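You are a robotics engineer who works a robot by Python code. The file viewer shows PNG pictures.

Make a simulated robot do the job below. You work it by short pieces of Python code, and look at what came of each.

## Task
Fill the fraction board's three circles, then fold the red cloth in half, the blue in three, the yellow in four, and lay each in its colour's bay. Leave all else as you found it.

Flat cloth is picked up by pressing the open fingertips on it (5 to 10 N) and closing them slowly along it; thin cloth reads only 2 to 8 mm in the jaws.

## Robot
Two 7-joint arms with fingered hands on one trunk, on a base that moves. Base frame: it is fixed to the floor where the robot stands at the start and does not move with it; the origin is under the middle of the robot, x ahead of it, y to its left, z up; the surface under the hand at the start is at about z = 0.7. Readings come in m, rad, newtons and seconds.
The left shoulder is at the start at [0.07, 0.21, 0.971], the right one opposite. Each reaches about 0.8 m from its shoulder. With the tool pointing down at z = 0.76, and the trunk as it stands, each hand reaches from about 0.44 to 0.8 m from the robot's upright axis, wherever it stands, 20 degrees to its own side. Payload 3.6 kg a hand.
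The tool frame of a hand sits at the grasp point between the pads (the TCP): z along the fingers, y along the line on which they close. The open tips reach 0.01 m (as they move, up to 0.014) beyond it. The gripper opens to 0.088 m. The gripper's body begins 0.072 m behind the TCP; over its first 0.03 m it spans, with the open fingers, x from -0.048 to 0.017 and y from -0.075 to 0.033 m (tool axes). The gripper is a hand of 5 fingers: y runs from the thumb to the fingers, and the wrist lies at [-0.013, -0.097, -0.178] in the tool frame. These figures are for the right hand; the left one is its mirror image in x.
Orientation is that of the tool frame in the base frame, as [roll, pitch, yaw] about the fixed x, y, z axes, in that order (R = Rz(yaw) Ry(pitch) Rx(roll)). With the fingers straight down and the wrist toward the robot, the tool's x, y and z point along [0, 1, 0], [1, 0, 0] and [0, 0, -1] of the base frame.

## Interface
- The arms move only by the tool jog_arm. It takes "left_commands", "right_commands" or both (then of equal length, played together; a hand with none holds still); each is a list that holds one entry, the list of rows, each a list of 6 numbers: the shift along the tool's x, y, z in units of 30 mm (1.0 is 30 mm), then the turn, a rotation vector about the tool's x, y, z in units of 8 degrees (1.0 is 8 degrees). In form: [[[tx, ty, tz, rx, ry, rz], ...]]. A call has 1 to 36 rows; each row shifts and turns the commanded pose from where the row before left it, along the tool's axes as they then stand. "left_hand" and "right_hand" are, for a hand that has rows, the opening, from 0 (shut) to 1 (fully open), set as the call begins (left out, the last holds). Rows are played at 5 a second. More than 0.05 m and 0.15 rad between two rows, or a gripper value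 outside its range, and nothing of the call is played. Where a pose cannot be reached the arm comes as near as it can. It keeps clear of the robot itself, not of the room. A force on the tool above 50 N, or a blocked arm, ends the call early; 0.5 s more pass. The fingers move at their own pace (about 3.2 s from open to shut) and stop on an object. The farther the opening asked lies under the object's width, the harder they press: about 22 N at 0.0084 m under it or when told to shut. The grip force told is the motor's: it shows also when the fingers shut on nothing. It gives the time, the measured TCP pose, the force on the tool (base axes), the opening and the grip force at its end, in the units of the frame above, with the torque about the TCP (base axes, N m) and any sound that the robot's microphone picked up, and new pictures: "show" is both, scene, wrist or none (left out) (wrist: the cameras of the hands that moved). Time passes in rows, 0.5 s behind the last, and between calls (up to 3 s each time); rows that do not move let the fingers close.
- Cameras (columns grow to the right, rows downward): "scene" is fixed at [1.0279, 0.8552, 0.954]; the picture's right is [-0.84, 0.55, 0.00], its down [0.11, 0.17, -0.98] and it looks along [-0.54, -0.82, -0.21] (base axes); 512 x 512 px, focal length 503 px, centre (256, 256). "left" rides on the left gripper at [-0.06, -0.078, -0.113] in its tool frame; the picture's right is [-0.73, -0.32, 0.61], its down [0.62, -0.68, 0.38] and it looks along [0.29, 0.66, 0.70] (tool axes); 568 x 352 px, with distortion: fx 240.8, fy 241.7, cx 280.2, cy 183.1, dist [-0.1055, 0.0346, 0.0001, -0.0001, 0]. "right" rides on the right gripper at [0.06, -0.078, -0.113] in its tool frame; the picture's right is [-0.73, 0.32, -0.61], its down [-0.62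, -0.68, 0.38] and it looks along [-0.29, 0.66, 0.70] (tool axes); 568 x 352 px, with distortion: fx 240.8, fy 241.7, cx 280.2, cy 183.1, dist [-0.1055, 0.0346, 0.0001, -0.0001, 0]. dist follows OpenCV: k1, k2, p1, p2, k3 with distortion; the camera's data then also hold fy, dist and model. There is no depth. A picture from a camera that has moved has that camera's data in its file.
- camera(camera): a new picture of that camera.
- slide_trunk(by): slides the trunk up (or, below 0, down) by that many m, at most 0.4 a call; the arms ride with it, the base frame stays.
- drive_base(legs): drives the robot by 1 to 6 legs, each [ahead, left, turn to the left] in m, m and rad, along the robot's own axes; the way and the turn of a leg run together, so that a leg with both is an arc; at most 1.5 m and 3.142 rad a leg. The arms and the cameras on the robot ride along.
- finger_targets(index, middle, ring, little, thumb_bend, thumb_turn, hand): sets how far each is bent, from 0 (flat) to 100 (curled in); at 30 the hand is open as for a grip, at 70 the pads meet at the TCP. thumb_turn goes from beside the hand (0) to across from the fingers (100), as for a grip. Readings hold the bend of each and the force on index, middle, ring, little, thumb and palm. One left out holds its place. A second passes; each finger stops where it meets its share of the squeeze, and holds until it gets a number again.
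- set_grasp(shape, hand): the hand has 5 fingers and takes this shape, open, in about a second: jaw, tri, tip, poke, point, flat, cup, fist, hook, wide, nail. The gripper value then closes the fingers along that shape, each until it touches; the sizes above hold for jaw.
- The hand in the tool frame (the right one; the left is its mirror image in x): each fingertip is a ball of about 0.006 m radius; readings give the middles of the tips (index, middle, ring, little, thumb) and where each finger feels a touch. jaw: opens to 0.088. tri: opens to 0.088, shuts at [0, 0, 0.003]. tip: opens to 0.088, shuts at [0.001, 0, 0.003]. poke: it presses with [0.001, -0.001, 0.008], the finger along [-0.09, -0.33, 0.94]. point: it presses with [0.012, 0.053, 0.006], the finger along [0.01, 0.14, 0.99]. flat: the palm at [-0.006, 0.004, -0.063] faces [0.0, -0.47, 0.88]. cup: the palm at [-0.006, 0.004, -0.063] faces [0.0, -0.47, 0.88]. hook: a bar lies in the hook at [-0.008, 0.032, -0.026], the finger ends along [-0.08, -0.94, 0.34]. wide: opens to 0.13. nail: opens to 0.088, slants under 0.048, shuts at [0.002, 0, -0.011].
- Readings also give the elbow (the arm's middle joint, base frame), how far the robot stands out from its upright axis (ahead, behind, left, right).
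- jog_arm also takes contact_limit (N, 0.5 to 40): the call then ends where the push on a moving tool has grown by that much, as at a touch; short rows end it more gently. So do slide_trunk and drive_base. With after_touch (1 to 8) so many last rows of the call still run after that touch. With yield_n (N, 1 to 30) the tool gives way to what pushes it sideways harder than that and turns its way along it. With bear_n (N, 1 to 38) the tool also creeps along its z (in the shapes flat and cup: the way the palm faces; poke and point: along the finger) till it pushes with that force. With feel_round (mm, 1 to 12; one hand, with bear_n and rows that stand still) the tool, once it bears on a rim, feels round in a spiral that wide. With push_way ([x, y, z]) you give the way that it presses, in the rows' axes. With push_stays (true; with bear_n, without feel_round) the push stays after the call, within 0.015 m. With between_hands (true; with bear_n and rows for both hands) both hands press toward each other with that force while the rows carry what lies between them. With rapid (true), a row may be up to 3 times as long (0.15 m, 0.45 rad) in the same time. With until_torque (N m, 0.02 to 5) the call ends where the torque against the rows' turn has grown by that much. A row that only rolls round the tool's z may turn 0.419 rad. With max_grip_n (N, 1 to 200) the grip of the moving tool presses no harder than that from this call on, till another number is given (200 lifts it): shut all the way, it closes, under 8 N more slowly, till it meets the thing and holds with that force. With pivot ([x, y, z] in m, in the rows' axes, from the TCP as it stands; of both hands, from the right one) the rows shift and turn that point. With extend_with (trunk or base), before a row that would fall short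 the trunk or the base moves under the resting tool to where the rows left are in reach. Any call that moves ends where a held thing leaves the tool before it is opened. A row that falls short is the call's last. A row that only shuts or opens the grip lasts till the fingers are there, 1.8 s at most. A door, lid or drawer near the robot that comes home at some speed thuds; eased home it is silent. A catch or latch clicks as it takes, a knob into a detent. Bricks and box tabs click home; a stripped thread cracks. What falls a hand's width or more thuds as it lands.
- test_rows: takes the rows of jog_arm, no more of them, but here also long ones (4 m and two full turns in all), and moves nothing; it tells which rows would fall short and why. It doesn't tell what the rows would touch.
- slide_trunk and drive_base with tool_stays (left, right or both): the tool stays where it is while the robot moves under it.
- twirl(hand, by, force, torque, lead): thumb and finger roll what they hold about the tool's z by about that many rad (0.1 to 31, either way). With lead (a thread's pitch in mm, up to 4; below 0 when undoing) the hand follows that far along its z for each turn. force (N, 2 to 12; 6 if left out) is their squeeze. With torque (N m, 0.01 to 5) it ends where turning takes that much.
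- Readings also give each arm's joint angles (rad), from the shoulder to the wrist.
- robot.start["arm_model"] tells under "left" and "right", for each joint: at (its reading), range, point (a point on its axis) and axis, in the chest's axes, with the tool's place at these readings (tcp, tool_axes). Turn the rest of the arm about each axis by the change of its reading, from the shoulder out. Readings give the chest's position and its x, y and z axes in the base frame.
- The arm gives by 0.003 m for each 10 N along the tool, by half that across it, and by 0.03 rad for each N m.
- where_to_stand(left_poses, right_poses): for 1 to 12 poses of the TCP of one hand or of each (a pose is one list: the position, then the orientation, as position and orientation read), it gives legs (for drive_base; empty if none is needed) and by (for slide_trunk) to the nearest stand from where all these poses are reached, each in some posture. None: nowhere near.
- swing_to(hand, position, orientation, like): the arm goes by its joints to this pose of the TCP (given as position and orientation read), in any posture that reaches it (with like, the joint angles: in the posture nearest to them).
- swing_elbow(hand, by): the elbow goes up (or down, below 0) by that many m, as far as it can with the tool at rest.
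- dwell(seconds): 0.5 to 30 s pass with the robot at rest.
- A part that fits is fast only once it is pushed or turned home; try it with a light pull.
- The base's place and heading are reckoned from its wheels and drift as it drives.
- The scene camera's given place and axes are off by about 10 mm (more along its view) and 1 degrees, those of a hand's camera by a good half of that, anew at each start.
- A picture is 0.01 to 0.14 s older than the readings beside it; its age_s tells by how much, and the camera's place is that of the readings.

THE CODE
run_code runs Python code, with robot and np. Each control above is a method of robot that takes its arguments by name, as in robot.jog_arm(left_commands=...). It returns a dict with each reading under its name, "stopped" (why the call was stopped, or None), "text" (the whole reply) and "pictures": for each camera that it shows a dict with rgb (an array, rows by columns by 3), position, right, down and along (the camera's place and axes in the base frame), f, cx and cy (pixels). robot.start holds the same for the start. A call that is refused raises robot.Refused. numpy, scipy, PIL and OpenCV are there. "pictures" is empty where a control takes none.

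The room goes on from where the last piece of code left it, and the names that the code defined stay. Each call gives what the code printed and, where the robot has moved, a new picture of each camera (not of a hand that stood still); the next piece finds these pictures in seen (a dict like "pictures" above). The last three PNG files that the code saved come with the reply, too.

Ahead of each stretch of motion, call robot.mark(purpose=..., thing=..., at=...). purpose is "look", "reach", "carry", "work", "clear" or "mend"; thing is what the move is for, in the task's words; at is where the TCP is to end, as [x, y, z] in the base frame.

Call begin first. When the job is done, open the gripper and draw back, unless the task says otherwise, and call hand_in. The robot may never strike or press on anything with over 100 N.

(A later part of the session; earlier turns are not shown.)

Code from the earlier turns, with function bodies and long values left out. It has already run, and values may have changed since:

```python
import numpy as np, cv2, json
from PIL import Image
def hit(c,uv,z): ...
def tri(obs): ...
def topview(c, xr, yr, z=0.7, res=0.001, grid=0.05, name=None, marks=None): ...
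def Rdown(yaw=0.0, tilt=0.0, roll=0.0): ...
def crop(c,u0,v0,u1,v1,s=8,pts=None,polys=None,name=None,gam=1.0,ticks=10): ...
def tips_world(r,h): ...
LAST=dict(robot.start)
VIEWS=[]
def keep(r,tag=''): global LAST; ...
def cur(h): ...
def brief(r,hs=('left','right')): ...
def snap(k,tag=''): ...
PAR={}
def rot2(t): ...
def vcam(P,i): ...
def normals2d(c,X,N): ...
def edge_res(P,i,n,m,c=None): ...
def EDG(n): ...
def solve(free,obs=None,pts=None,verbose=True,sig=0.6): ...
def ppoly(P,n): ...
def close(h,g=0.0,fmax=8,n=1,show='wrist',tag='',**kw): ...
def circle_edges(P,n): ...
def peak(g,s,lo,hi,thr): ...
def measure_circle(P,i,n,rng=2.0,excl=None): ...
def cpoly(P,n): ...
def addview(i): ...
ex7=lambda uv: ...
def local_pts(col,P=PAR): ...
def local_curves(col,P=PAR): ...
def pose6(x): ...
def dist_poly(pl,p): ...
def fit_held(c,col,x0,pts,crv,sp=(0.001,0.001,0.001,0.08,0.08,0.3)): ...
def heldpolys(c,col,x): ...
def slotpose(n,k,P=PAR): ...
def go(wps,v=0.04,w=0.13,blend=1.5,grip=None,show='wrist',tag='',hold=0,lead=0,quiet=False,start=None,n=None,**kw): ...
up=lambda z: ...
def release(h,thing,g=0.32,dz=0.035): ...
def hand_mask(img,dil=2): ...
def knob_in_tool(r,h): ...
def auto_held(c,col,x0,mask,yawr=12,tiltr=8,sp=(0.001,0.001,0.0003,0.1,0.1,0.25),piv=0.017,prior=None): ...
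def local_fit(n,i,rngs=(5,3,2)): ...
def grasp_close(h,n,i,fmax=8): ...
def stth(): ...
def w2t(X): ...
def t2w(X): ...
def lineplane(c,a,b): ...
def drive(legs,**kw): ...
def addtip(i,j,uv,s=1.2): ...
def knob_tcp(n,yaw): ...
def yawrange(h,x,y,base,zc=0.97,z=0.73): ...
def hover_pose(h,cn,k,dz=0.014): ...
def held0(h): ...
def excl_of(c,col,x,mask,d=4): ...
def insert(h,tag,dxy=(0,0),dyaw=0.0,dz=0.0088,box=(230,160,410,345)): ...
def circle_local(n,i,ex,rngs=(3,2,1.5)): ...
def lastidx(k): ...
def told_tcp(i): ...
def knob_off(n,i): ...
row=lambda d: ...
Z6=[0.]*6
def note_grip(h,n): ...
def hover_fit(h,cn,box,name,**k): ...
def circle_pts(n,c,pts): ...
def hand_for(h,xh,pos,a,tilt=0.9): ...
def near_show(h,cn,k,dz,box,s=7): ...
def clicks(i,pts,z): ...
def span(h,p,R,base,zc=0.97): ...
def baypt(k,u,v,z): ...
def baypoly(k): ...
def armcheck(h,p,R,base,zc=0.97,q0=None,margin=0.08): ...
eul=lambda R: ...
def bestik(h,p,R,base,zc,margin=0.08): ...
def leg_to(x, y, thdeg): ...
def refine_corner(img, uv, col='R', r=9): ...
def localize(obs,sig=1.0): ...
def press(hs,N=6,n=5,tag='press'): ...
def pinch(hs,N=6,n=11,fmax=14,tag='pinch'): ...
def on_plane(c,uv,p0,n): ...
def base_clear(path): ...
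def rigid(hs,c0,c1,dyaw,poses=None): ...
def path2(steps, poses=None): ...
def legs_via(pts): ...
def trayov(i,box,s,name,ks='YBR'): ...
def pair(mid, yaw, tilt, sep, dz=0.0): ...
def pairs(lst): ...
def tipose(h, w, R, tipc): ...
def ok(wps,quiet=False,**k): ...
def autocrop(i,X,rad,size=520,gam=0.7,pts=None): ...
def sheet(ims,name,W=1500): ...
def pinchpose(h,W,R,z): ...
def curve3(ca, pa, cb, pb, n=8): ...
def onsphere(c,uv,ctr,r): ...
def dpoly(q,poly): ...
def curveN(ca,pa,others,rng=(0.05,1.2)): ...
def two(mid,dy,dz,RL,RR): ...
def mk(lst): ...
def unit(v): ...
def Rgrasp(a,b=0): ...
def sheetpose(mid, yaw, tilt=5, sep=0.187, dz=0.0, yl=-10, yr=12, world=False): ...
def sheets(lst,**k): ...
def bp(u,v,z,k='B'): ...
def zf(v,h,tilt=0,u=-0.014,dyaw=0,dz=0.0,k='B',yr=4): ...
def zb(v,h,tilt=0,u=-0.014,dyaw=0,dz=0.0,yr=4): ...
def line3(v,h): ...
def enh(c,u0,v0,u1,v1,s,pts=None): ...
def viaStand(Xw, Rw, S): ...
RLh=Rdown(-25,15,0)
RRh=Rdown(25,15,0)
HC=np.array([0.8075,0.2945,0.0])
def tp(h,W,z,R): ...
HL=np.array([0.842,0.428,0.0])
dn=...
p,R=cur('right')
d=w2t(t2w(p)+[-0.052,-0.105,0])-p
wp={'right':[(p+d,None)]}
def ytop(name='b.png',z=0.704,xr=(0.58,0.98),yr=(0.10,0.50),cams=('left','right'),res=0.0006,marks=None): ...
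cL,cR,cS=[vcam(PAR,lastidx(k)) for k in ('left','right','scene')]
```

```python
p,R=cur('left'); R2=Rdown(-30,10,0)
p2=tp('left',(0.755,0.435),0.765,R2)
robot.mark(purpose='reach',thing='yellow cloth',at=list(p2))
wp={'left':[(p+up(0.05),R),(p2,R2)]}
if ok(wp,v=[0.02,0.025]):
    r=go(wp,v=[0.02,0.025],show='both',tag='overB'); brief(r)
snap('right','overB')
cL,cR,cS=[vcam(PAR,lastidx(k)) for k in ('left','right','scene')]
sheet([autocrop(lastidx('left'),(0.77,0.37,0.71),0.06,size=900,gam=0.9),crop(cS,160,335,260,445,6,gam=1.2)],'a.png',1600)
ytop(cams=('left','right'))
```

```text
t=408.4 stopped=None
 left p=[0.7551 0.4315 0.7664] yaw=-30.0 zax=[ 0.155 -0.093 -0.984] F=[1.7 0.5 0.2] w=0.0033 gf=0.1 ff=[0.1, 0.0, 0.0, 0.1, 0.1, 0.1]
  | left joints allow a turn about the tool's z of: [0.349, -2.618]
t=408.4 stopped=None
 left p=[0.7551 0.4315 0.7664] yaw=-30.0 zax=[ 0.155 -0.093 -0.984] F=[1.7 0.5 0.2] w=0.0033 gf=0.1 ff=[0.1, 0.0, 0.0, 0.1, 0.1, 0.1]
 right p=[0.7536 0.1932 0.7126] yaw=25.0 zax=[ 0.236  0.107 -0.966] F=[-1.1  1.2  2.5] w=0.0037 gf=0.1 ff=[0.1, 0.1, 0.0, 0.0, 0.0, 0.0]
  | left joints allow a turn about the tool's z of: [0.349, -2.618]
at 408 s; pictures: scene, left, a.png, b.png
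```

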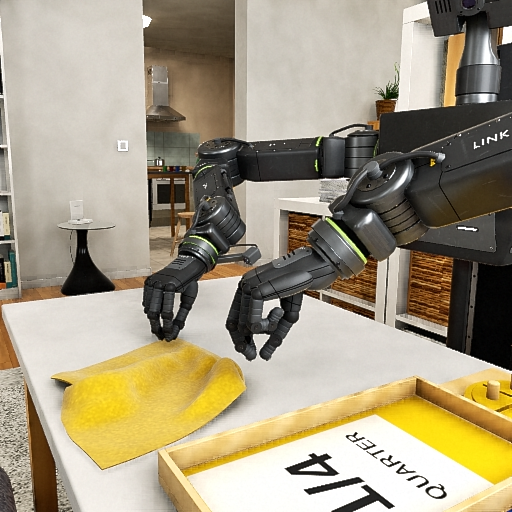

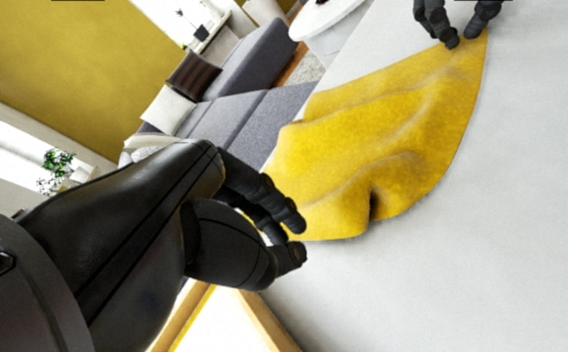

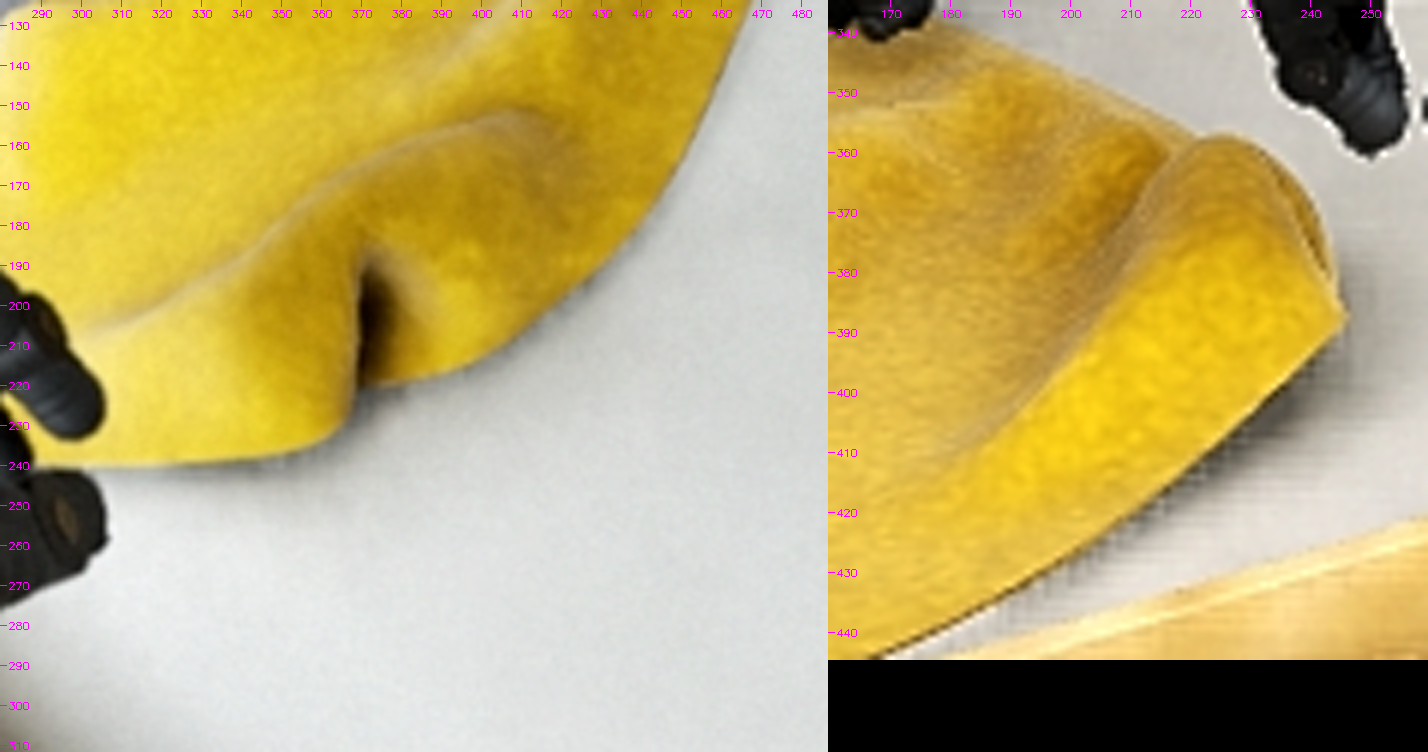

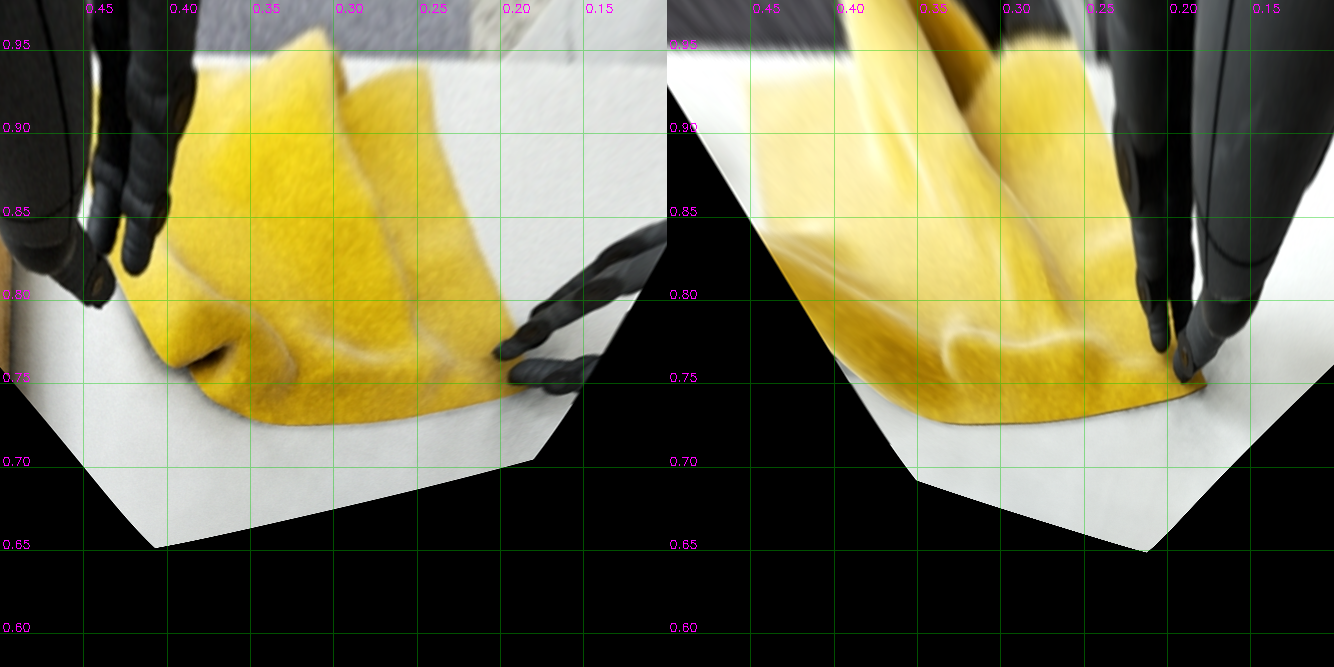

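```python
print('edge',[np.round(hit(cL,u,0.7025)[:2],4) for u in [(371,221),(385,219),(398,215),(412,205),(428,191),(441,176),(455,153)]])
print('apex',tri([(cL,(371,186)),(cS,(232,363))]))
fm=np.array([0,0.007,0.003])
RL1=Rdown(-25,-8,0); PL1=np.array([0.7455,0.356])
def fp(W,z,R): return tipose('left',[W[0],W[1],z],R,fm)
pr,Rr=cur('right'); CR=t2w(tips_world(LAST,'right')[4]); print('right thumb',CR)
for xe in (0.655,0.64,0.625):
  for tl,trr in ((-8,15),(-12,10)):
    RL2=Rdown(-3,tl,0); RR2=Rdown(17,trr,0)
    wp={'left':[(fp(PL1,0.745,RL1),RL1),(fp(PL1,0.709,RL1),RL1),(fp((xe,0.352),0.709,RL2),RL2)],'right':[(pr,Rr),(pr,Rr),(tp('right',(xe,0.184),0.709,RR2),RR2)]}
    print(xe,tl,trr,ok(wp,v=0.02))
```

```text
edge [array([0.7599, 0.3875]), array([0.7503, 0.3821]), array([0.7427, 0.3758]), array([0.7368, 0.3652]), array([0.731 , 0.3517]), array([0.7274, 0.3381]), array([0.7255, 0.3178])]
apex (array([0.7569, 0.3697, 0.7288]), [array([-0.1, -0.2]), array([0.1, 0.1])])
right thumb [0.7558 0.1899 0.7091]
0.655 -8 15 True
0.655 -12 10 True
NOT OK 13 right hand would fall short: row 13 (row 13: joint 4 at its end (1 is at the shoulder); short by 0.007 m and 0.0 rad; the last pose is in reach with the trunk moved by 0.05 m; with extend_with the robot looks for a place from which the rows are in reach)
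left fingertips at the last pose, as now bent (base frame): [[0.632, 0.346, 0.708], [0.633, 0.36, 0.709], [0.627, 0.375, 0.759], [0.629, 0.385, 0.765], [0.617, 0.354
0.64 -8 15 False
0.64 -12 10 True
NOT OK 14 right hand would fall short: row 13, 14 (row 13: joint 4 at its end (1 is at the shoulder); short by 0.015 m and 0.017 rad; the last pose is in reach with the trunk moved by 0.05 m; with extend_with the robot looks for a place from which the rows are in reach)
left fingertips at the last pose, as now bent (base frame): [[0.617, 0.345, 0.708], [0.618, 0.36, 0.709], [0.613, 0.375, 0.76], [0.614, 0.384, 0.766], [0.603, 
0.625 -8 15 False
NOT OK 14 right hand would fall short: row 13, 14 (row 13: joint 4 at its end (1 is at the shoulder); short by 0.008 m and 0.017 rad; the last pose is in reach with the trunk moved by 0.05 m; with extend_with the robot looks for a place from which the rows are in reach)
left fingertips at the last pose, as now bent (base frame): [[0.616, 0.346, 0.708], [0.618, 0.361, 0.709], [0.616, 0.374, 0.76], [0.618, 0.384, 0.766], [0.603,
0.625 -12 10 False
at 408 s; pictures: scene
```

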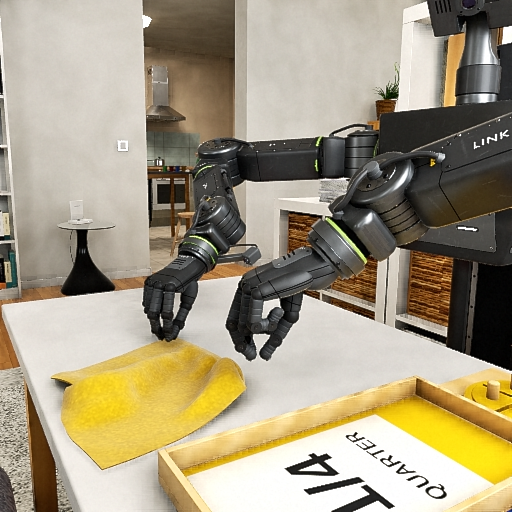

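```python
PL1=np.array([0.7435,0.353])
RL2=Rdown(-3,-11,0); RR2=Rdown(17,11,0)
robot.mark(purpose='reach',thing='yellow cloth',at=list(fp(PL1,0.710,RL1)))
wp={'left':[(fp(PL1,0.75,RL1),RL1),(fp(PL1,0.710,RL1),RL1)]}
if ok(wp,v=[0.025,0.01]):
    r=go(wp,v=[0.025,0.01],show='wrist',tag='onB')
    imA=cv2.resize(np.asarray(VIEWS[lastidx('left')]['c']['rgb']),None,fx=1.4,fy=1.4,interpolation=cv2.INTER_CUBIC)
    print(t2w(tips_world(LAST,'left')[[0,1,4]]))
    zl=t2w(cur('left')[0]+cur('left')[1]@fm)[2]; zr=t2w(tips_world(LAST,'right')[4])[2]
    wp={'left':[(fp((0.645,0.352),zl,RL2),RL2)],'right':[(tp('right',(0.645,0.186),zr,RR2),RR2)]}
    robot.mark(purpose='work',thing='yellow cloth',at=list(wp['left'][0][0]))
    if ok(wp,v=0.008):
        r=go(wp,v=0.008,bear_n=3,show='both',tag='drawBC',lead=4)
    sheet([imA]+[cv2.resize(np.asarray(VIEWS[lastidx(k)]['c']['rgb']),None,fx=1.4,fy=1.4,interpolation=cv2.INTER_CUBIC) for k in ('left','right')],'a.png',1600)
    ytop(cams=('left','right'))
```

```text
t=410.7 stopped=None
 left p=[0.7289 0.3559 0.7139] yaw=-25.3 zax=[-0.128  0.061 -0.99 ] F=[1.  0.8 1.1] w=0.0033 gf=0.0 ff=[0.0, 0.0, 0.1, 0.0, 0.0, 0.0]
  | left joints allow a turn about the tool's z of: [1.745, -1.745]
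[[0.7389 0.3456 0.7094]
 [0.7449 0.3587 0.7101]
 [0.7287 0.3586 0.7128]]
t=415.4 stopped=None
 left p=[0.6314 0.3532 0.7132] yaw=-3.0 zax=[-0.19   0.01  -0.982] F=[1.2 0.9 0.3] w=0.0037 gf=0.1 ff=[0.1, 0.1, 0.0, 0.0, 0.0, 0.0]
 right p=[0.6467 0.1902 0.7124] yaw=16.7 zax=[ 0.185  0.061 -0.981] F=[ 3.5  1.4 13. ] w=0.0026 gf=0.0 ff=[0.0, 0.0, 0.1, 0.0, 1.5, 0.0]
  | left joints allow a turn about the tool's z of: [1.047, -1.745]
  | right joints allow a turn about the tool's z of: [0.349, -0.873]
at 415 s; pictures: scene, right, left, a.png, b.png
```

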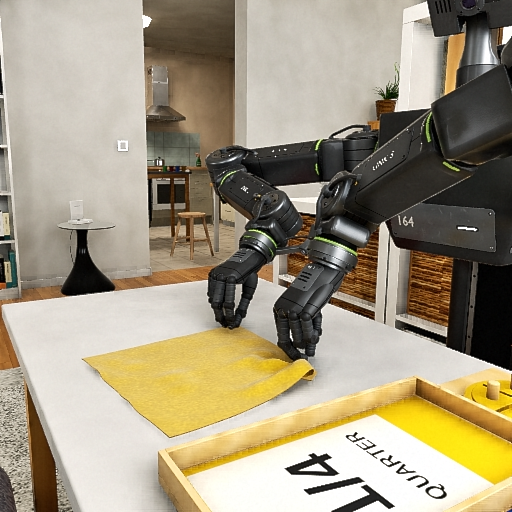

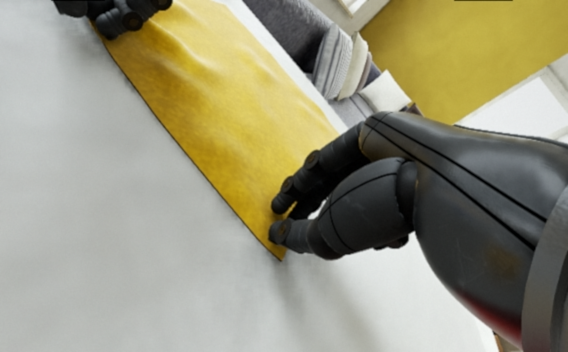

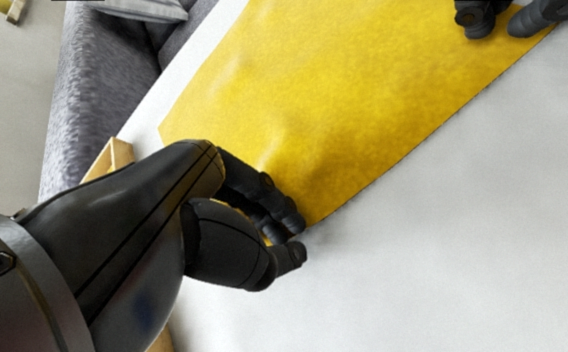

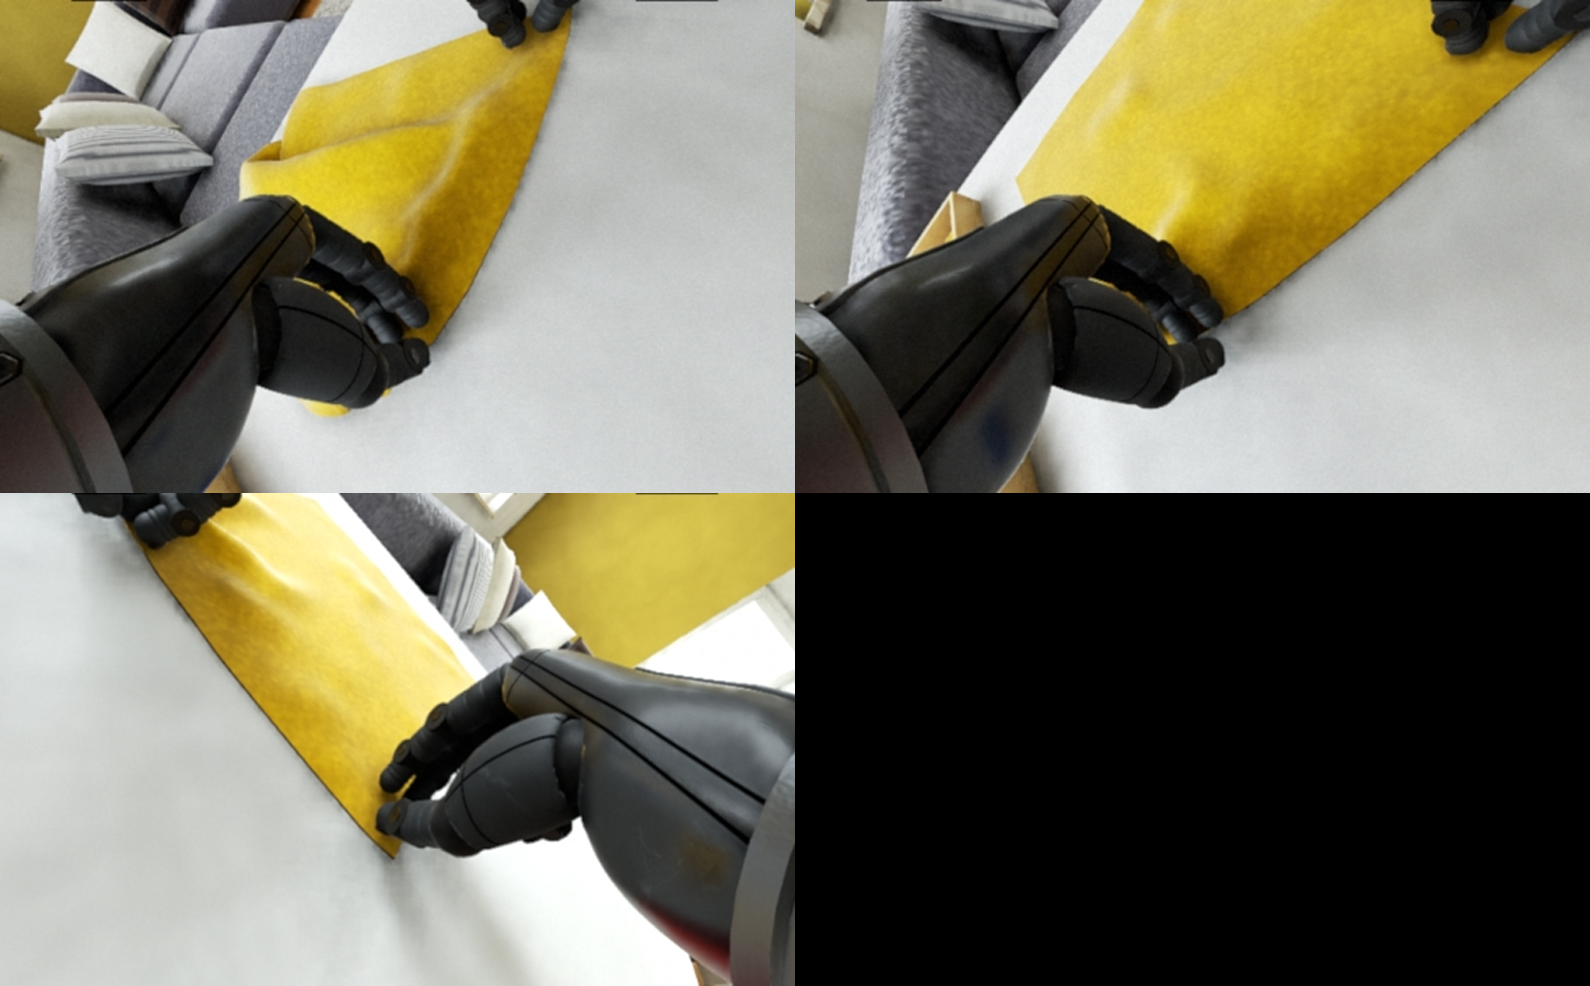

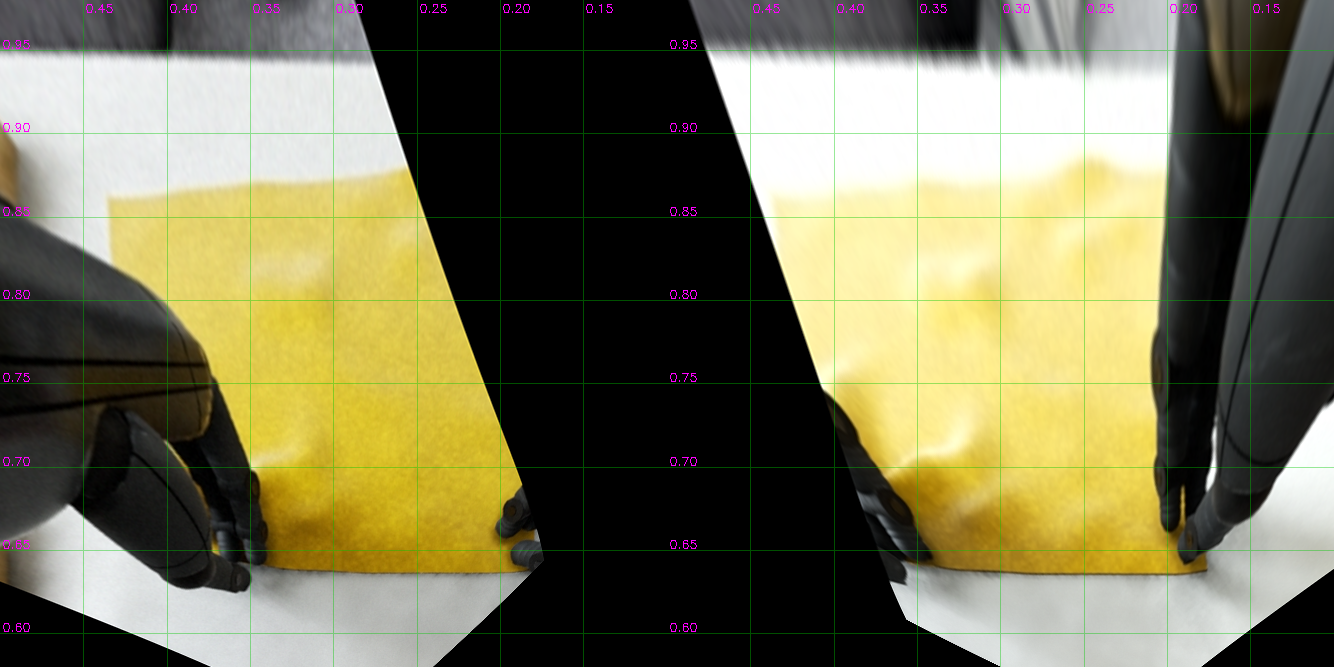

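```python
cS=vcam(PAR,lastidx('scene')); cL=vcam(PAR,lastidx('left'))
sheet([crop(cS,240,335,330,410,12,gam=1.1)],'a.png',1600)
for u in [(83,359),(170,437),(215,421),(250,407),(280,391),(300,378),(312,381),(316,374)]:
    print(u,np.round(hit(cS,u,0.703),4))
print(LAST['chest position'], t2w(tips_world(LAST,'left')[[0,1,4]]))
```

```text
(83, 359) [0.883  0.2024 0.703 ]
(170, 437) [0.8646 0.4387 0.703 ]
(215, 421) [0.8147 0.4346 0.703 ]
(250, 407) [0.7694 0.4282 0.703 ]
(280, 391) [0.7201 0.4138 0.703 ]
(300, 378) [0.679  0.3978 0.703 ]
(312, 381) [0.6721 0.412  0.703 ]
(316, 374) [0.655  0.3988 0.703 ]
[0.2343, 0.3365, 0.9707] [[0.6447 0.3439 0.7091]
 [0.6464 0.3593 0.7084]
 [0.6306 0.3524 0.7125]]
at 415 s; pictures: a.png
```

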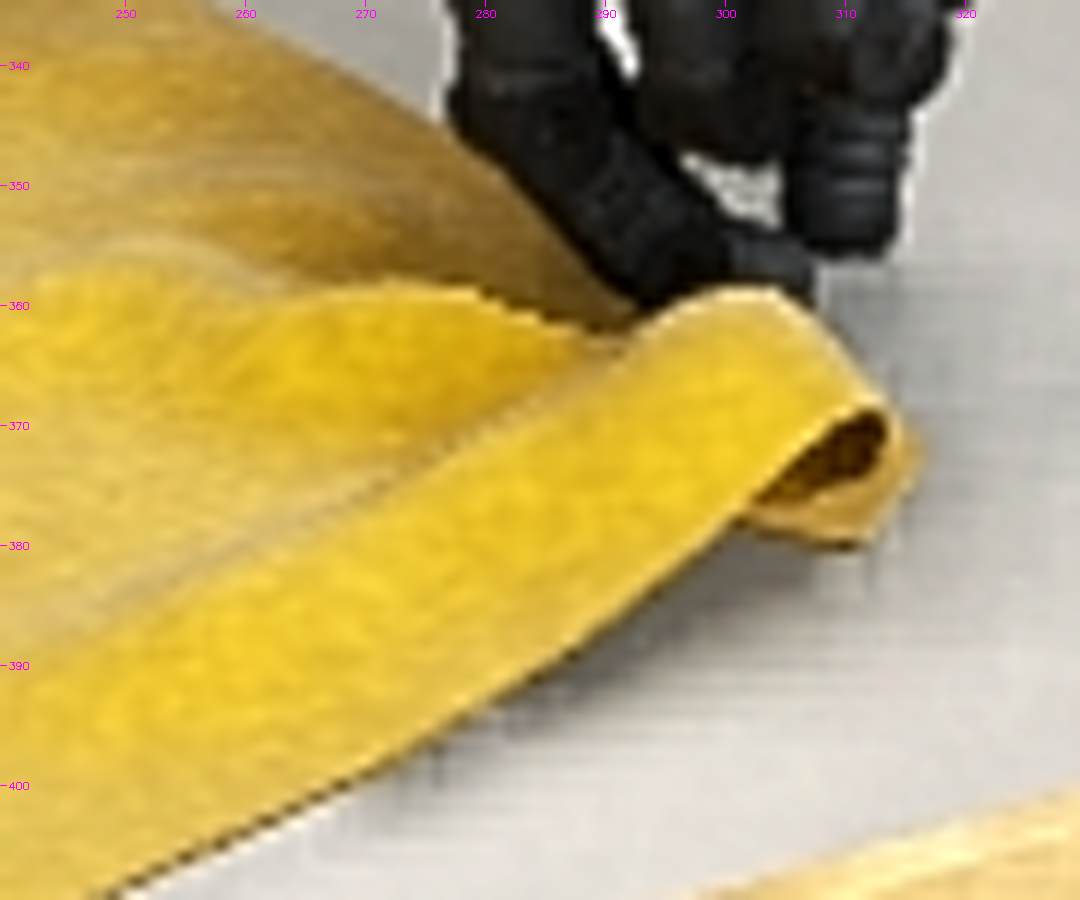

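```python
p,R=cur('left'); pr,Rr=cur('right')
R2=Rdown(-30,-10,0)
p2=fp((0.655,0.418),0.748,R2)
robot.mark(purpose='reach',thing='yellow cloth',at=list(p2))
wp={'left':[(p+up(0.035)+[-0.008,0,0],R),(p2,R2)],'right':[(pr+up(0.0015),Rr),(pr+up(0.0015),Rr)]}
if ok(wp,v=[0.015,0.02]):
    r=go(wp,v=[0.015,0.02],show='both',tag='overB2')
cL,cR,cS=[vcam(PAR,lastidx(k)) for k in ('left','right','scene')]
sheet([autocrop(lastidx('left'),(0.67,0.395,0.705),0.035,size=800,gam=0.9),crop(cS,270,345,330,400,12,gam=1.1)],'a.png',1600)
ytop(cams=('left','right'))
```

```text
t=417.7 stopped=None
 left p=[0.6428 0.4218 0.7522] yaw=-29.9 zax=[-0.152  0.088 -0.984] F=[1.3 0.6 0.2] w=0.0037 gf=0.1 ff=[0.0, 0.0, 0.1, 0.0, 0.1, 0.0]
 right p=[0.646  0.1902 0.7117] yaw=16.7 zax=[ 0.181  0.06  -0.982] F=[1.4 1.5 7.6] w=0.0052 gf=0.0 ff=[0.0, 0.0, 0.0, 0.0, 0.2, 0.0]
  | left joints allow a turn about the tool's z of: [2.269, -2.269]
  | right joints allow a turn about the tool's z of: [0.349, -0.873]
at 418 s; pictures: scene, left, a.png, b.png
```

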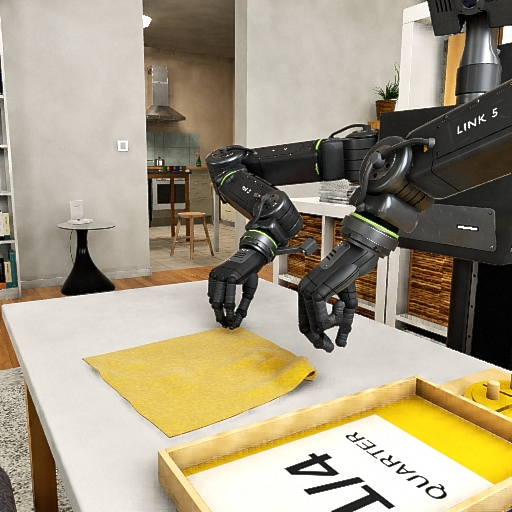

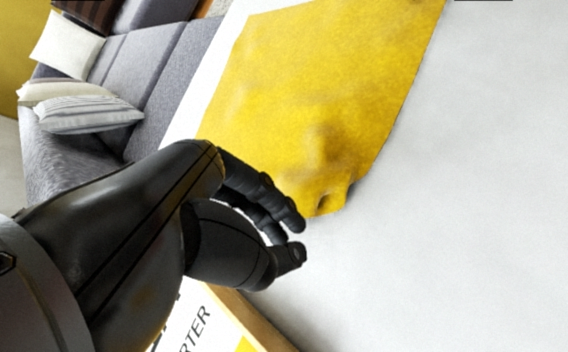

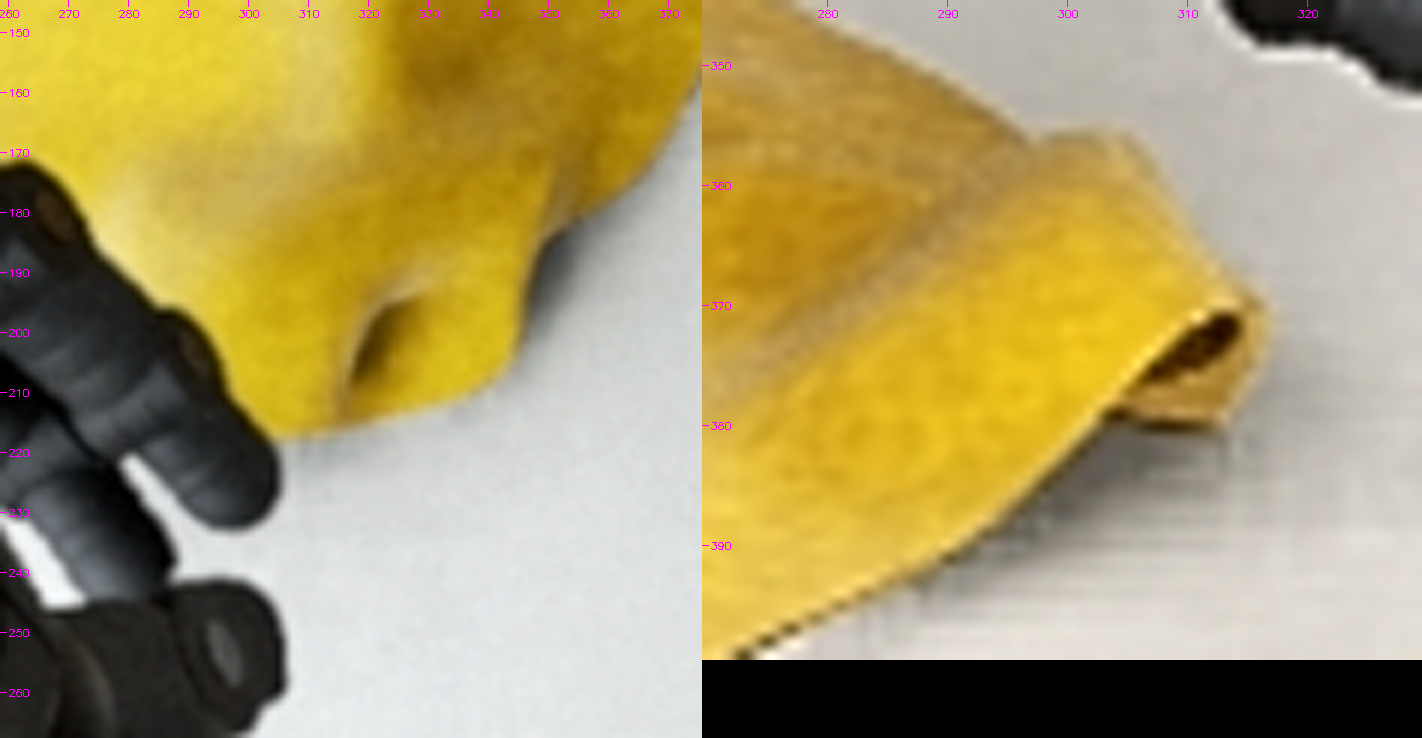

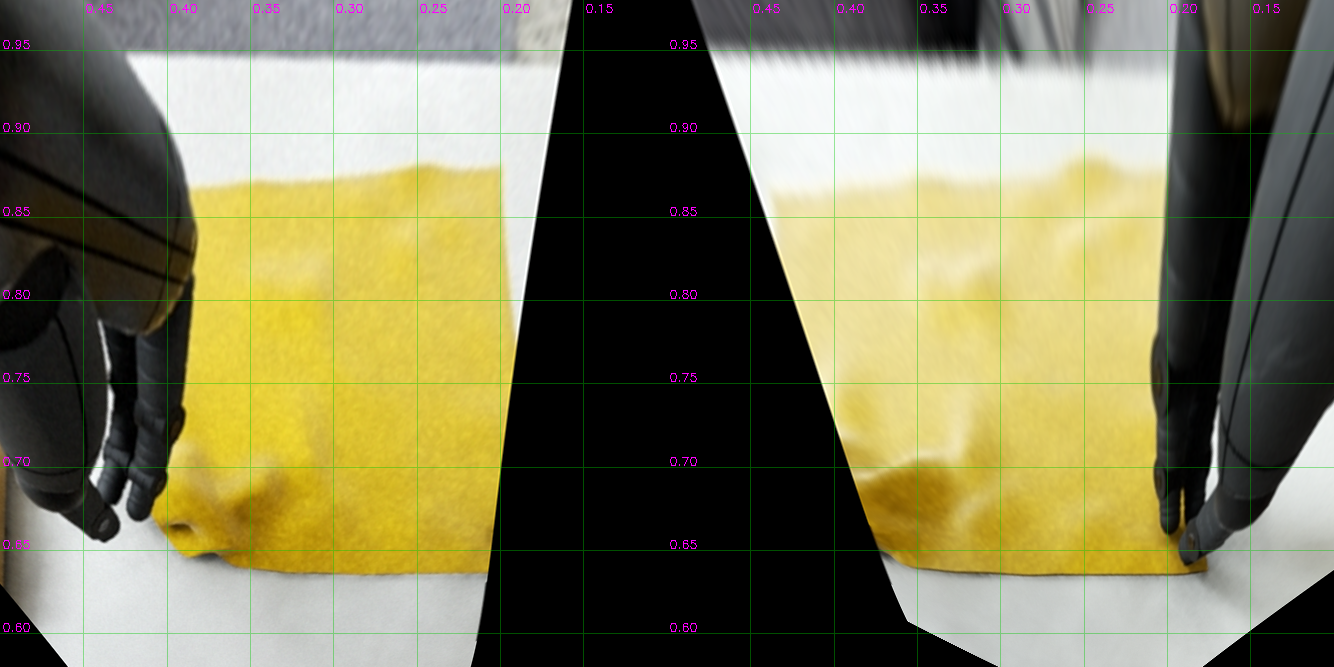

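```python
print(tri([(cL,(342,208)),(cS,(317,372))]), tri([(cL,(328,191)),(cS,(310,366))]))
fmid=np.array(LAST['left_fingertips'][1])
def mp(W,z,R): return tipose('left',[W[0],W[1],z],R,fmid)
RL1=Rdown(-22,-10,0); RL2=Rdown(3,-12,0); P1=(0.6565,0.3935)
robot.mark(purpose='reach',thing='yellow cloth',at=list(mp(P1,0.709,RL1)))
wp={'left':[(mp(P1,0.735,RL1),RL1),(mp(P1,0.709,RL1),RL1)]}
w2={'left':[(mp((0.622,0.399),0.709,RL2),RL2)]}
if ok({'left':wp['left']+w2['left']},v=0.01):
    r=go(wp,v=[0.015,0.008],show='both',tag='onB2')
    imA=crop(vcam(PAR,lastidx('scene')),270,335,340,400,10,gam=1.1)
    robot.mark(purpose='work',thing='yellow cloth',at=list(w2['left'][0][0]))
    r=go(w2,v=0.005,w=0.06,bear_n=3,push_way=dn('left'),show='both',tag='drawB2',lead=4); brief(r)
    snap('right','drawB2')
    sheet([imA,crop(vcam(PAR,lastidx('scene')),280,335,350,400,10,gam=1.1)],'a.png',1600)
    ytop(cams=('left','right'))
```

```text
(array([0.6469, 0.3902, 0.7009]), [array([0.3, 0.7]), array([-0.5, -0.2])]) (array([0.657 , 0.3849, 0.7103]), [array([1.5, 3.9]), array([-2.3, -1.1])])
t=420.0 stopped=None
 left p=[0.6395 0.3905 0.7135] yaw=-22.1 zax=[-0.163  0.066 -0.984] F=[1.1 0.7 1.3] w=0.0037 gf=0.1 ff=[0.0, 0.1, 0.1, 0.0, 0.0, 0.1]
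  | left joints allow a turn about the tool's z of: [0.698, -2.094]
t=423.2 stopped=None
 left p=[0.6079 0.3916 0.7126] yaw=3.3 zax=[-0.203 -0.012 -0.979] F=[2.4 0.6 4. ] w=0.0033 gf=0.1 ff=[0.1, 0.0, 0.0, 0.1, 0.1, 0.1]
  | left joints allow a turn about the tool's z of: [1.047, -1.92]
t=423.2 stopped=None
 left p=[0.6079 0.3916 0.7126] yaw=3.3 zax=[-0.203 -0.012 -0.979] F=[2.4 0.6 4. ] w=0.0033 gf=0.1 ff=[0.1, 0.0, 0.0, 0.1, 0.1, 0.1]
 right p=[0.6452 0.1902 0.7117] yaw=16.8 zax=[ 0.18   0.062 -0.982] F=[-1.   1.4  7.8] w=0.0033 gf=0.1 ff=[0.0, 0.0, 0.0, 0.0, 0.2, 0.0]
  | left joints allow a turn about the tool's z of: [1.047, -1.92]
at 423 s; pictures: scene, left, a.png, b.png
```

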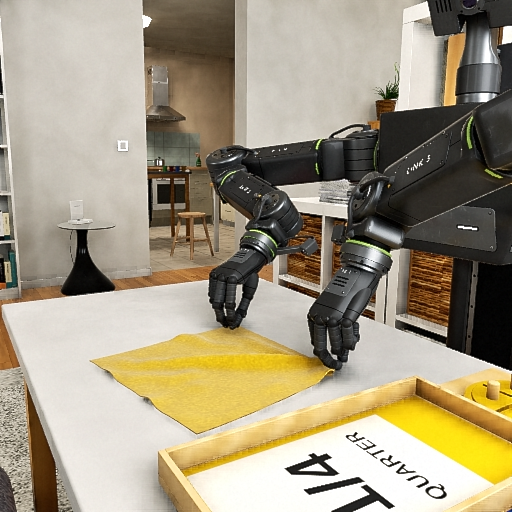

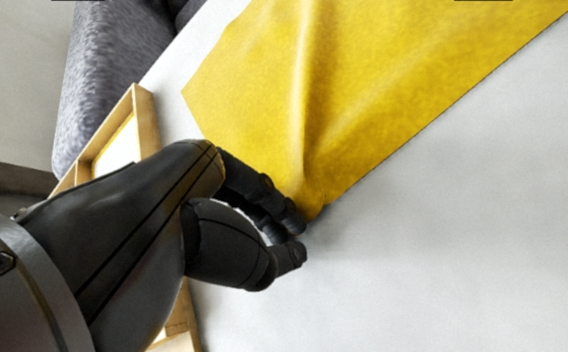

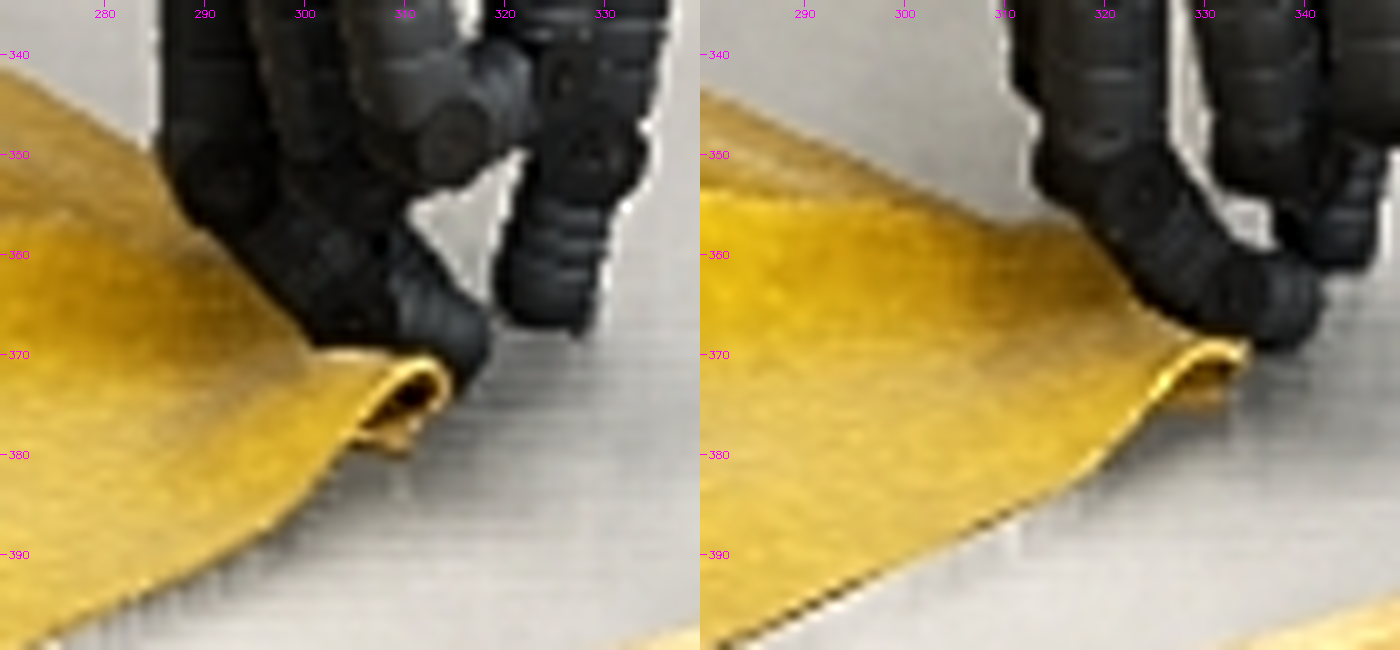

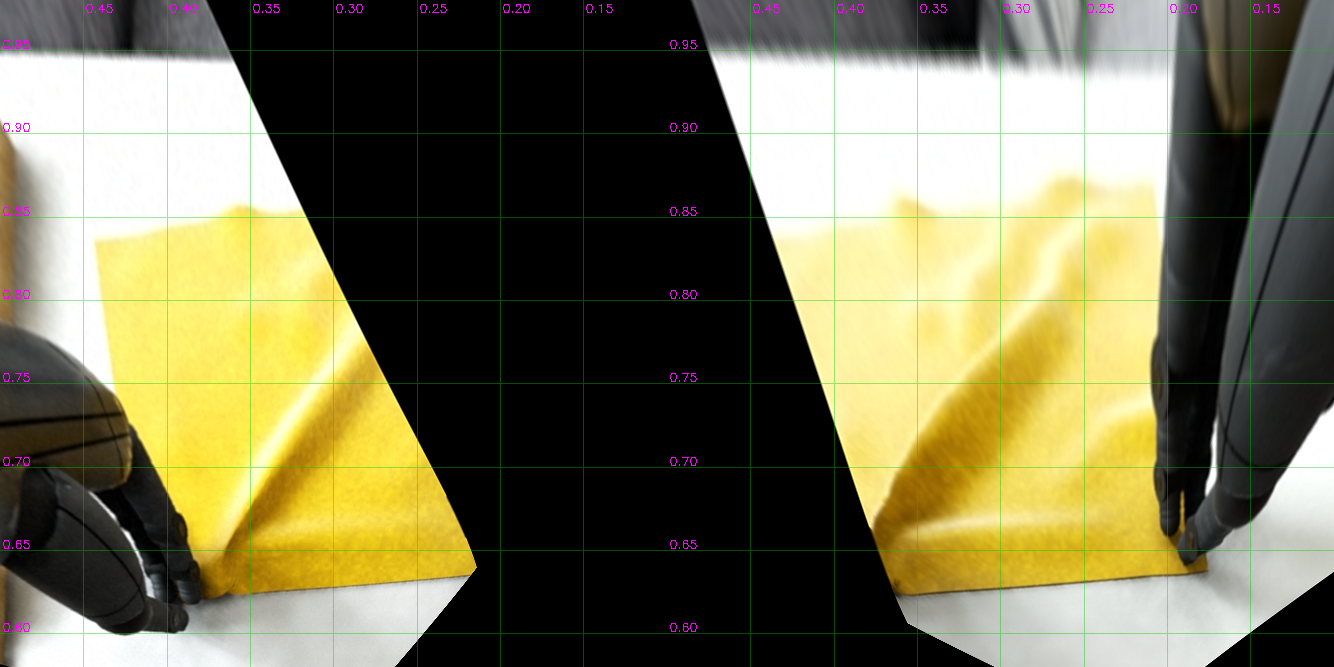

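```python
p,R=cur('left')
R2=Rdown(-30,-10,0)
p2=mp((0.628,0.435),0.745,R2)
robot.mark(purpose='mend',thing='yellow cloth',at=list(p2))
wp={'left':[(p+up(0.03)+[-0.006,0.004,0],R),(p2,R2)]}
if ok(wp,v=[0.012,0.02]):
    r=go(wp,v=[0.012,0.02],show='both',tag='overB3'); brief(r)
snap('right','overB3')
cL,cR,cS=[vcam(PAR,lastidx(k)) for k in ('left','right','scene')]
sheet([autocrop(lastidx('left'),(0.64,0.395,0.705),0.035,size=800,gam=0.9),crop(cS,290,345,350,400,12,gam=1.1)],'a.png',1600)
ytop(cams=('left','right'))
```

```text
t=425.6 stopped=None
 left p=[0.6112 0.4341 0.7487] yaw=-30.0 zax=[-0.153  0.086 -0.984] F=[0.9 0.7 0.2] w=0.0033 gf=0.1 ff=[0.0, 0.0, 0.1, 0.0, 0.0, 0.1]
  | left joints allow a turn about the tool's z of: [2.443, -2.443]
t=425.6 stopped=None
 left p=[0.6112 0.4341 0.7487] yaw=-30.0 zax=[-0.153  0.086 -0.984] F=[0.9 0.7 0.2] w=0.0033 gf=0.1 ff=[0.0, 0.0, 0.1, 0.0, 0.0, 0.1]
 right p=[0.6452 0.1905 0.7117] yaw=16.7 zax=[ 0.181  0.06  -0.982] F=[-1.   1.3  7.3] w=0.0033 gf=0.0 ff=[0.1, 0.1, 0.0, 0.1, 0.1, 0.0]
  | left joints allow a turn about the tool's z of: [2.443, -2.443]
at 426 s; pictures: scene, left, a.png, b.png
```

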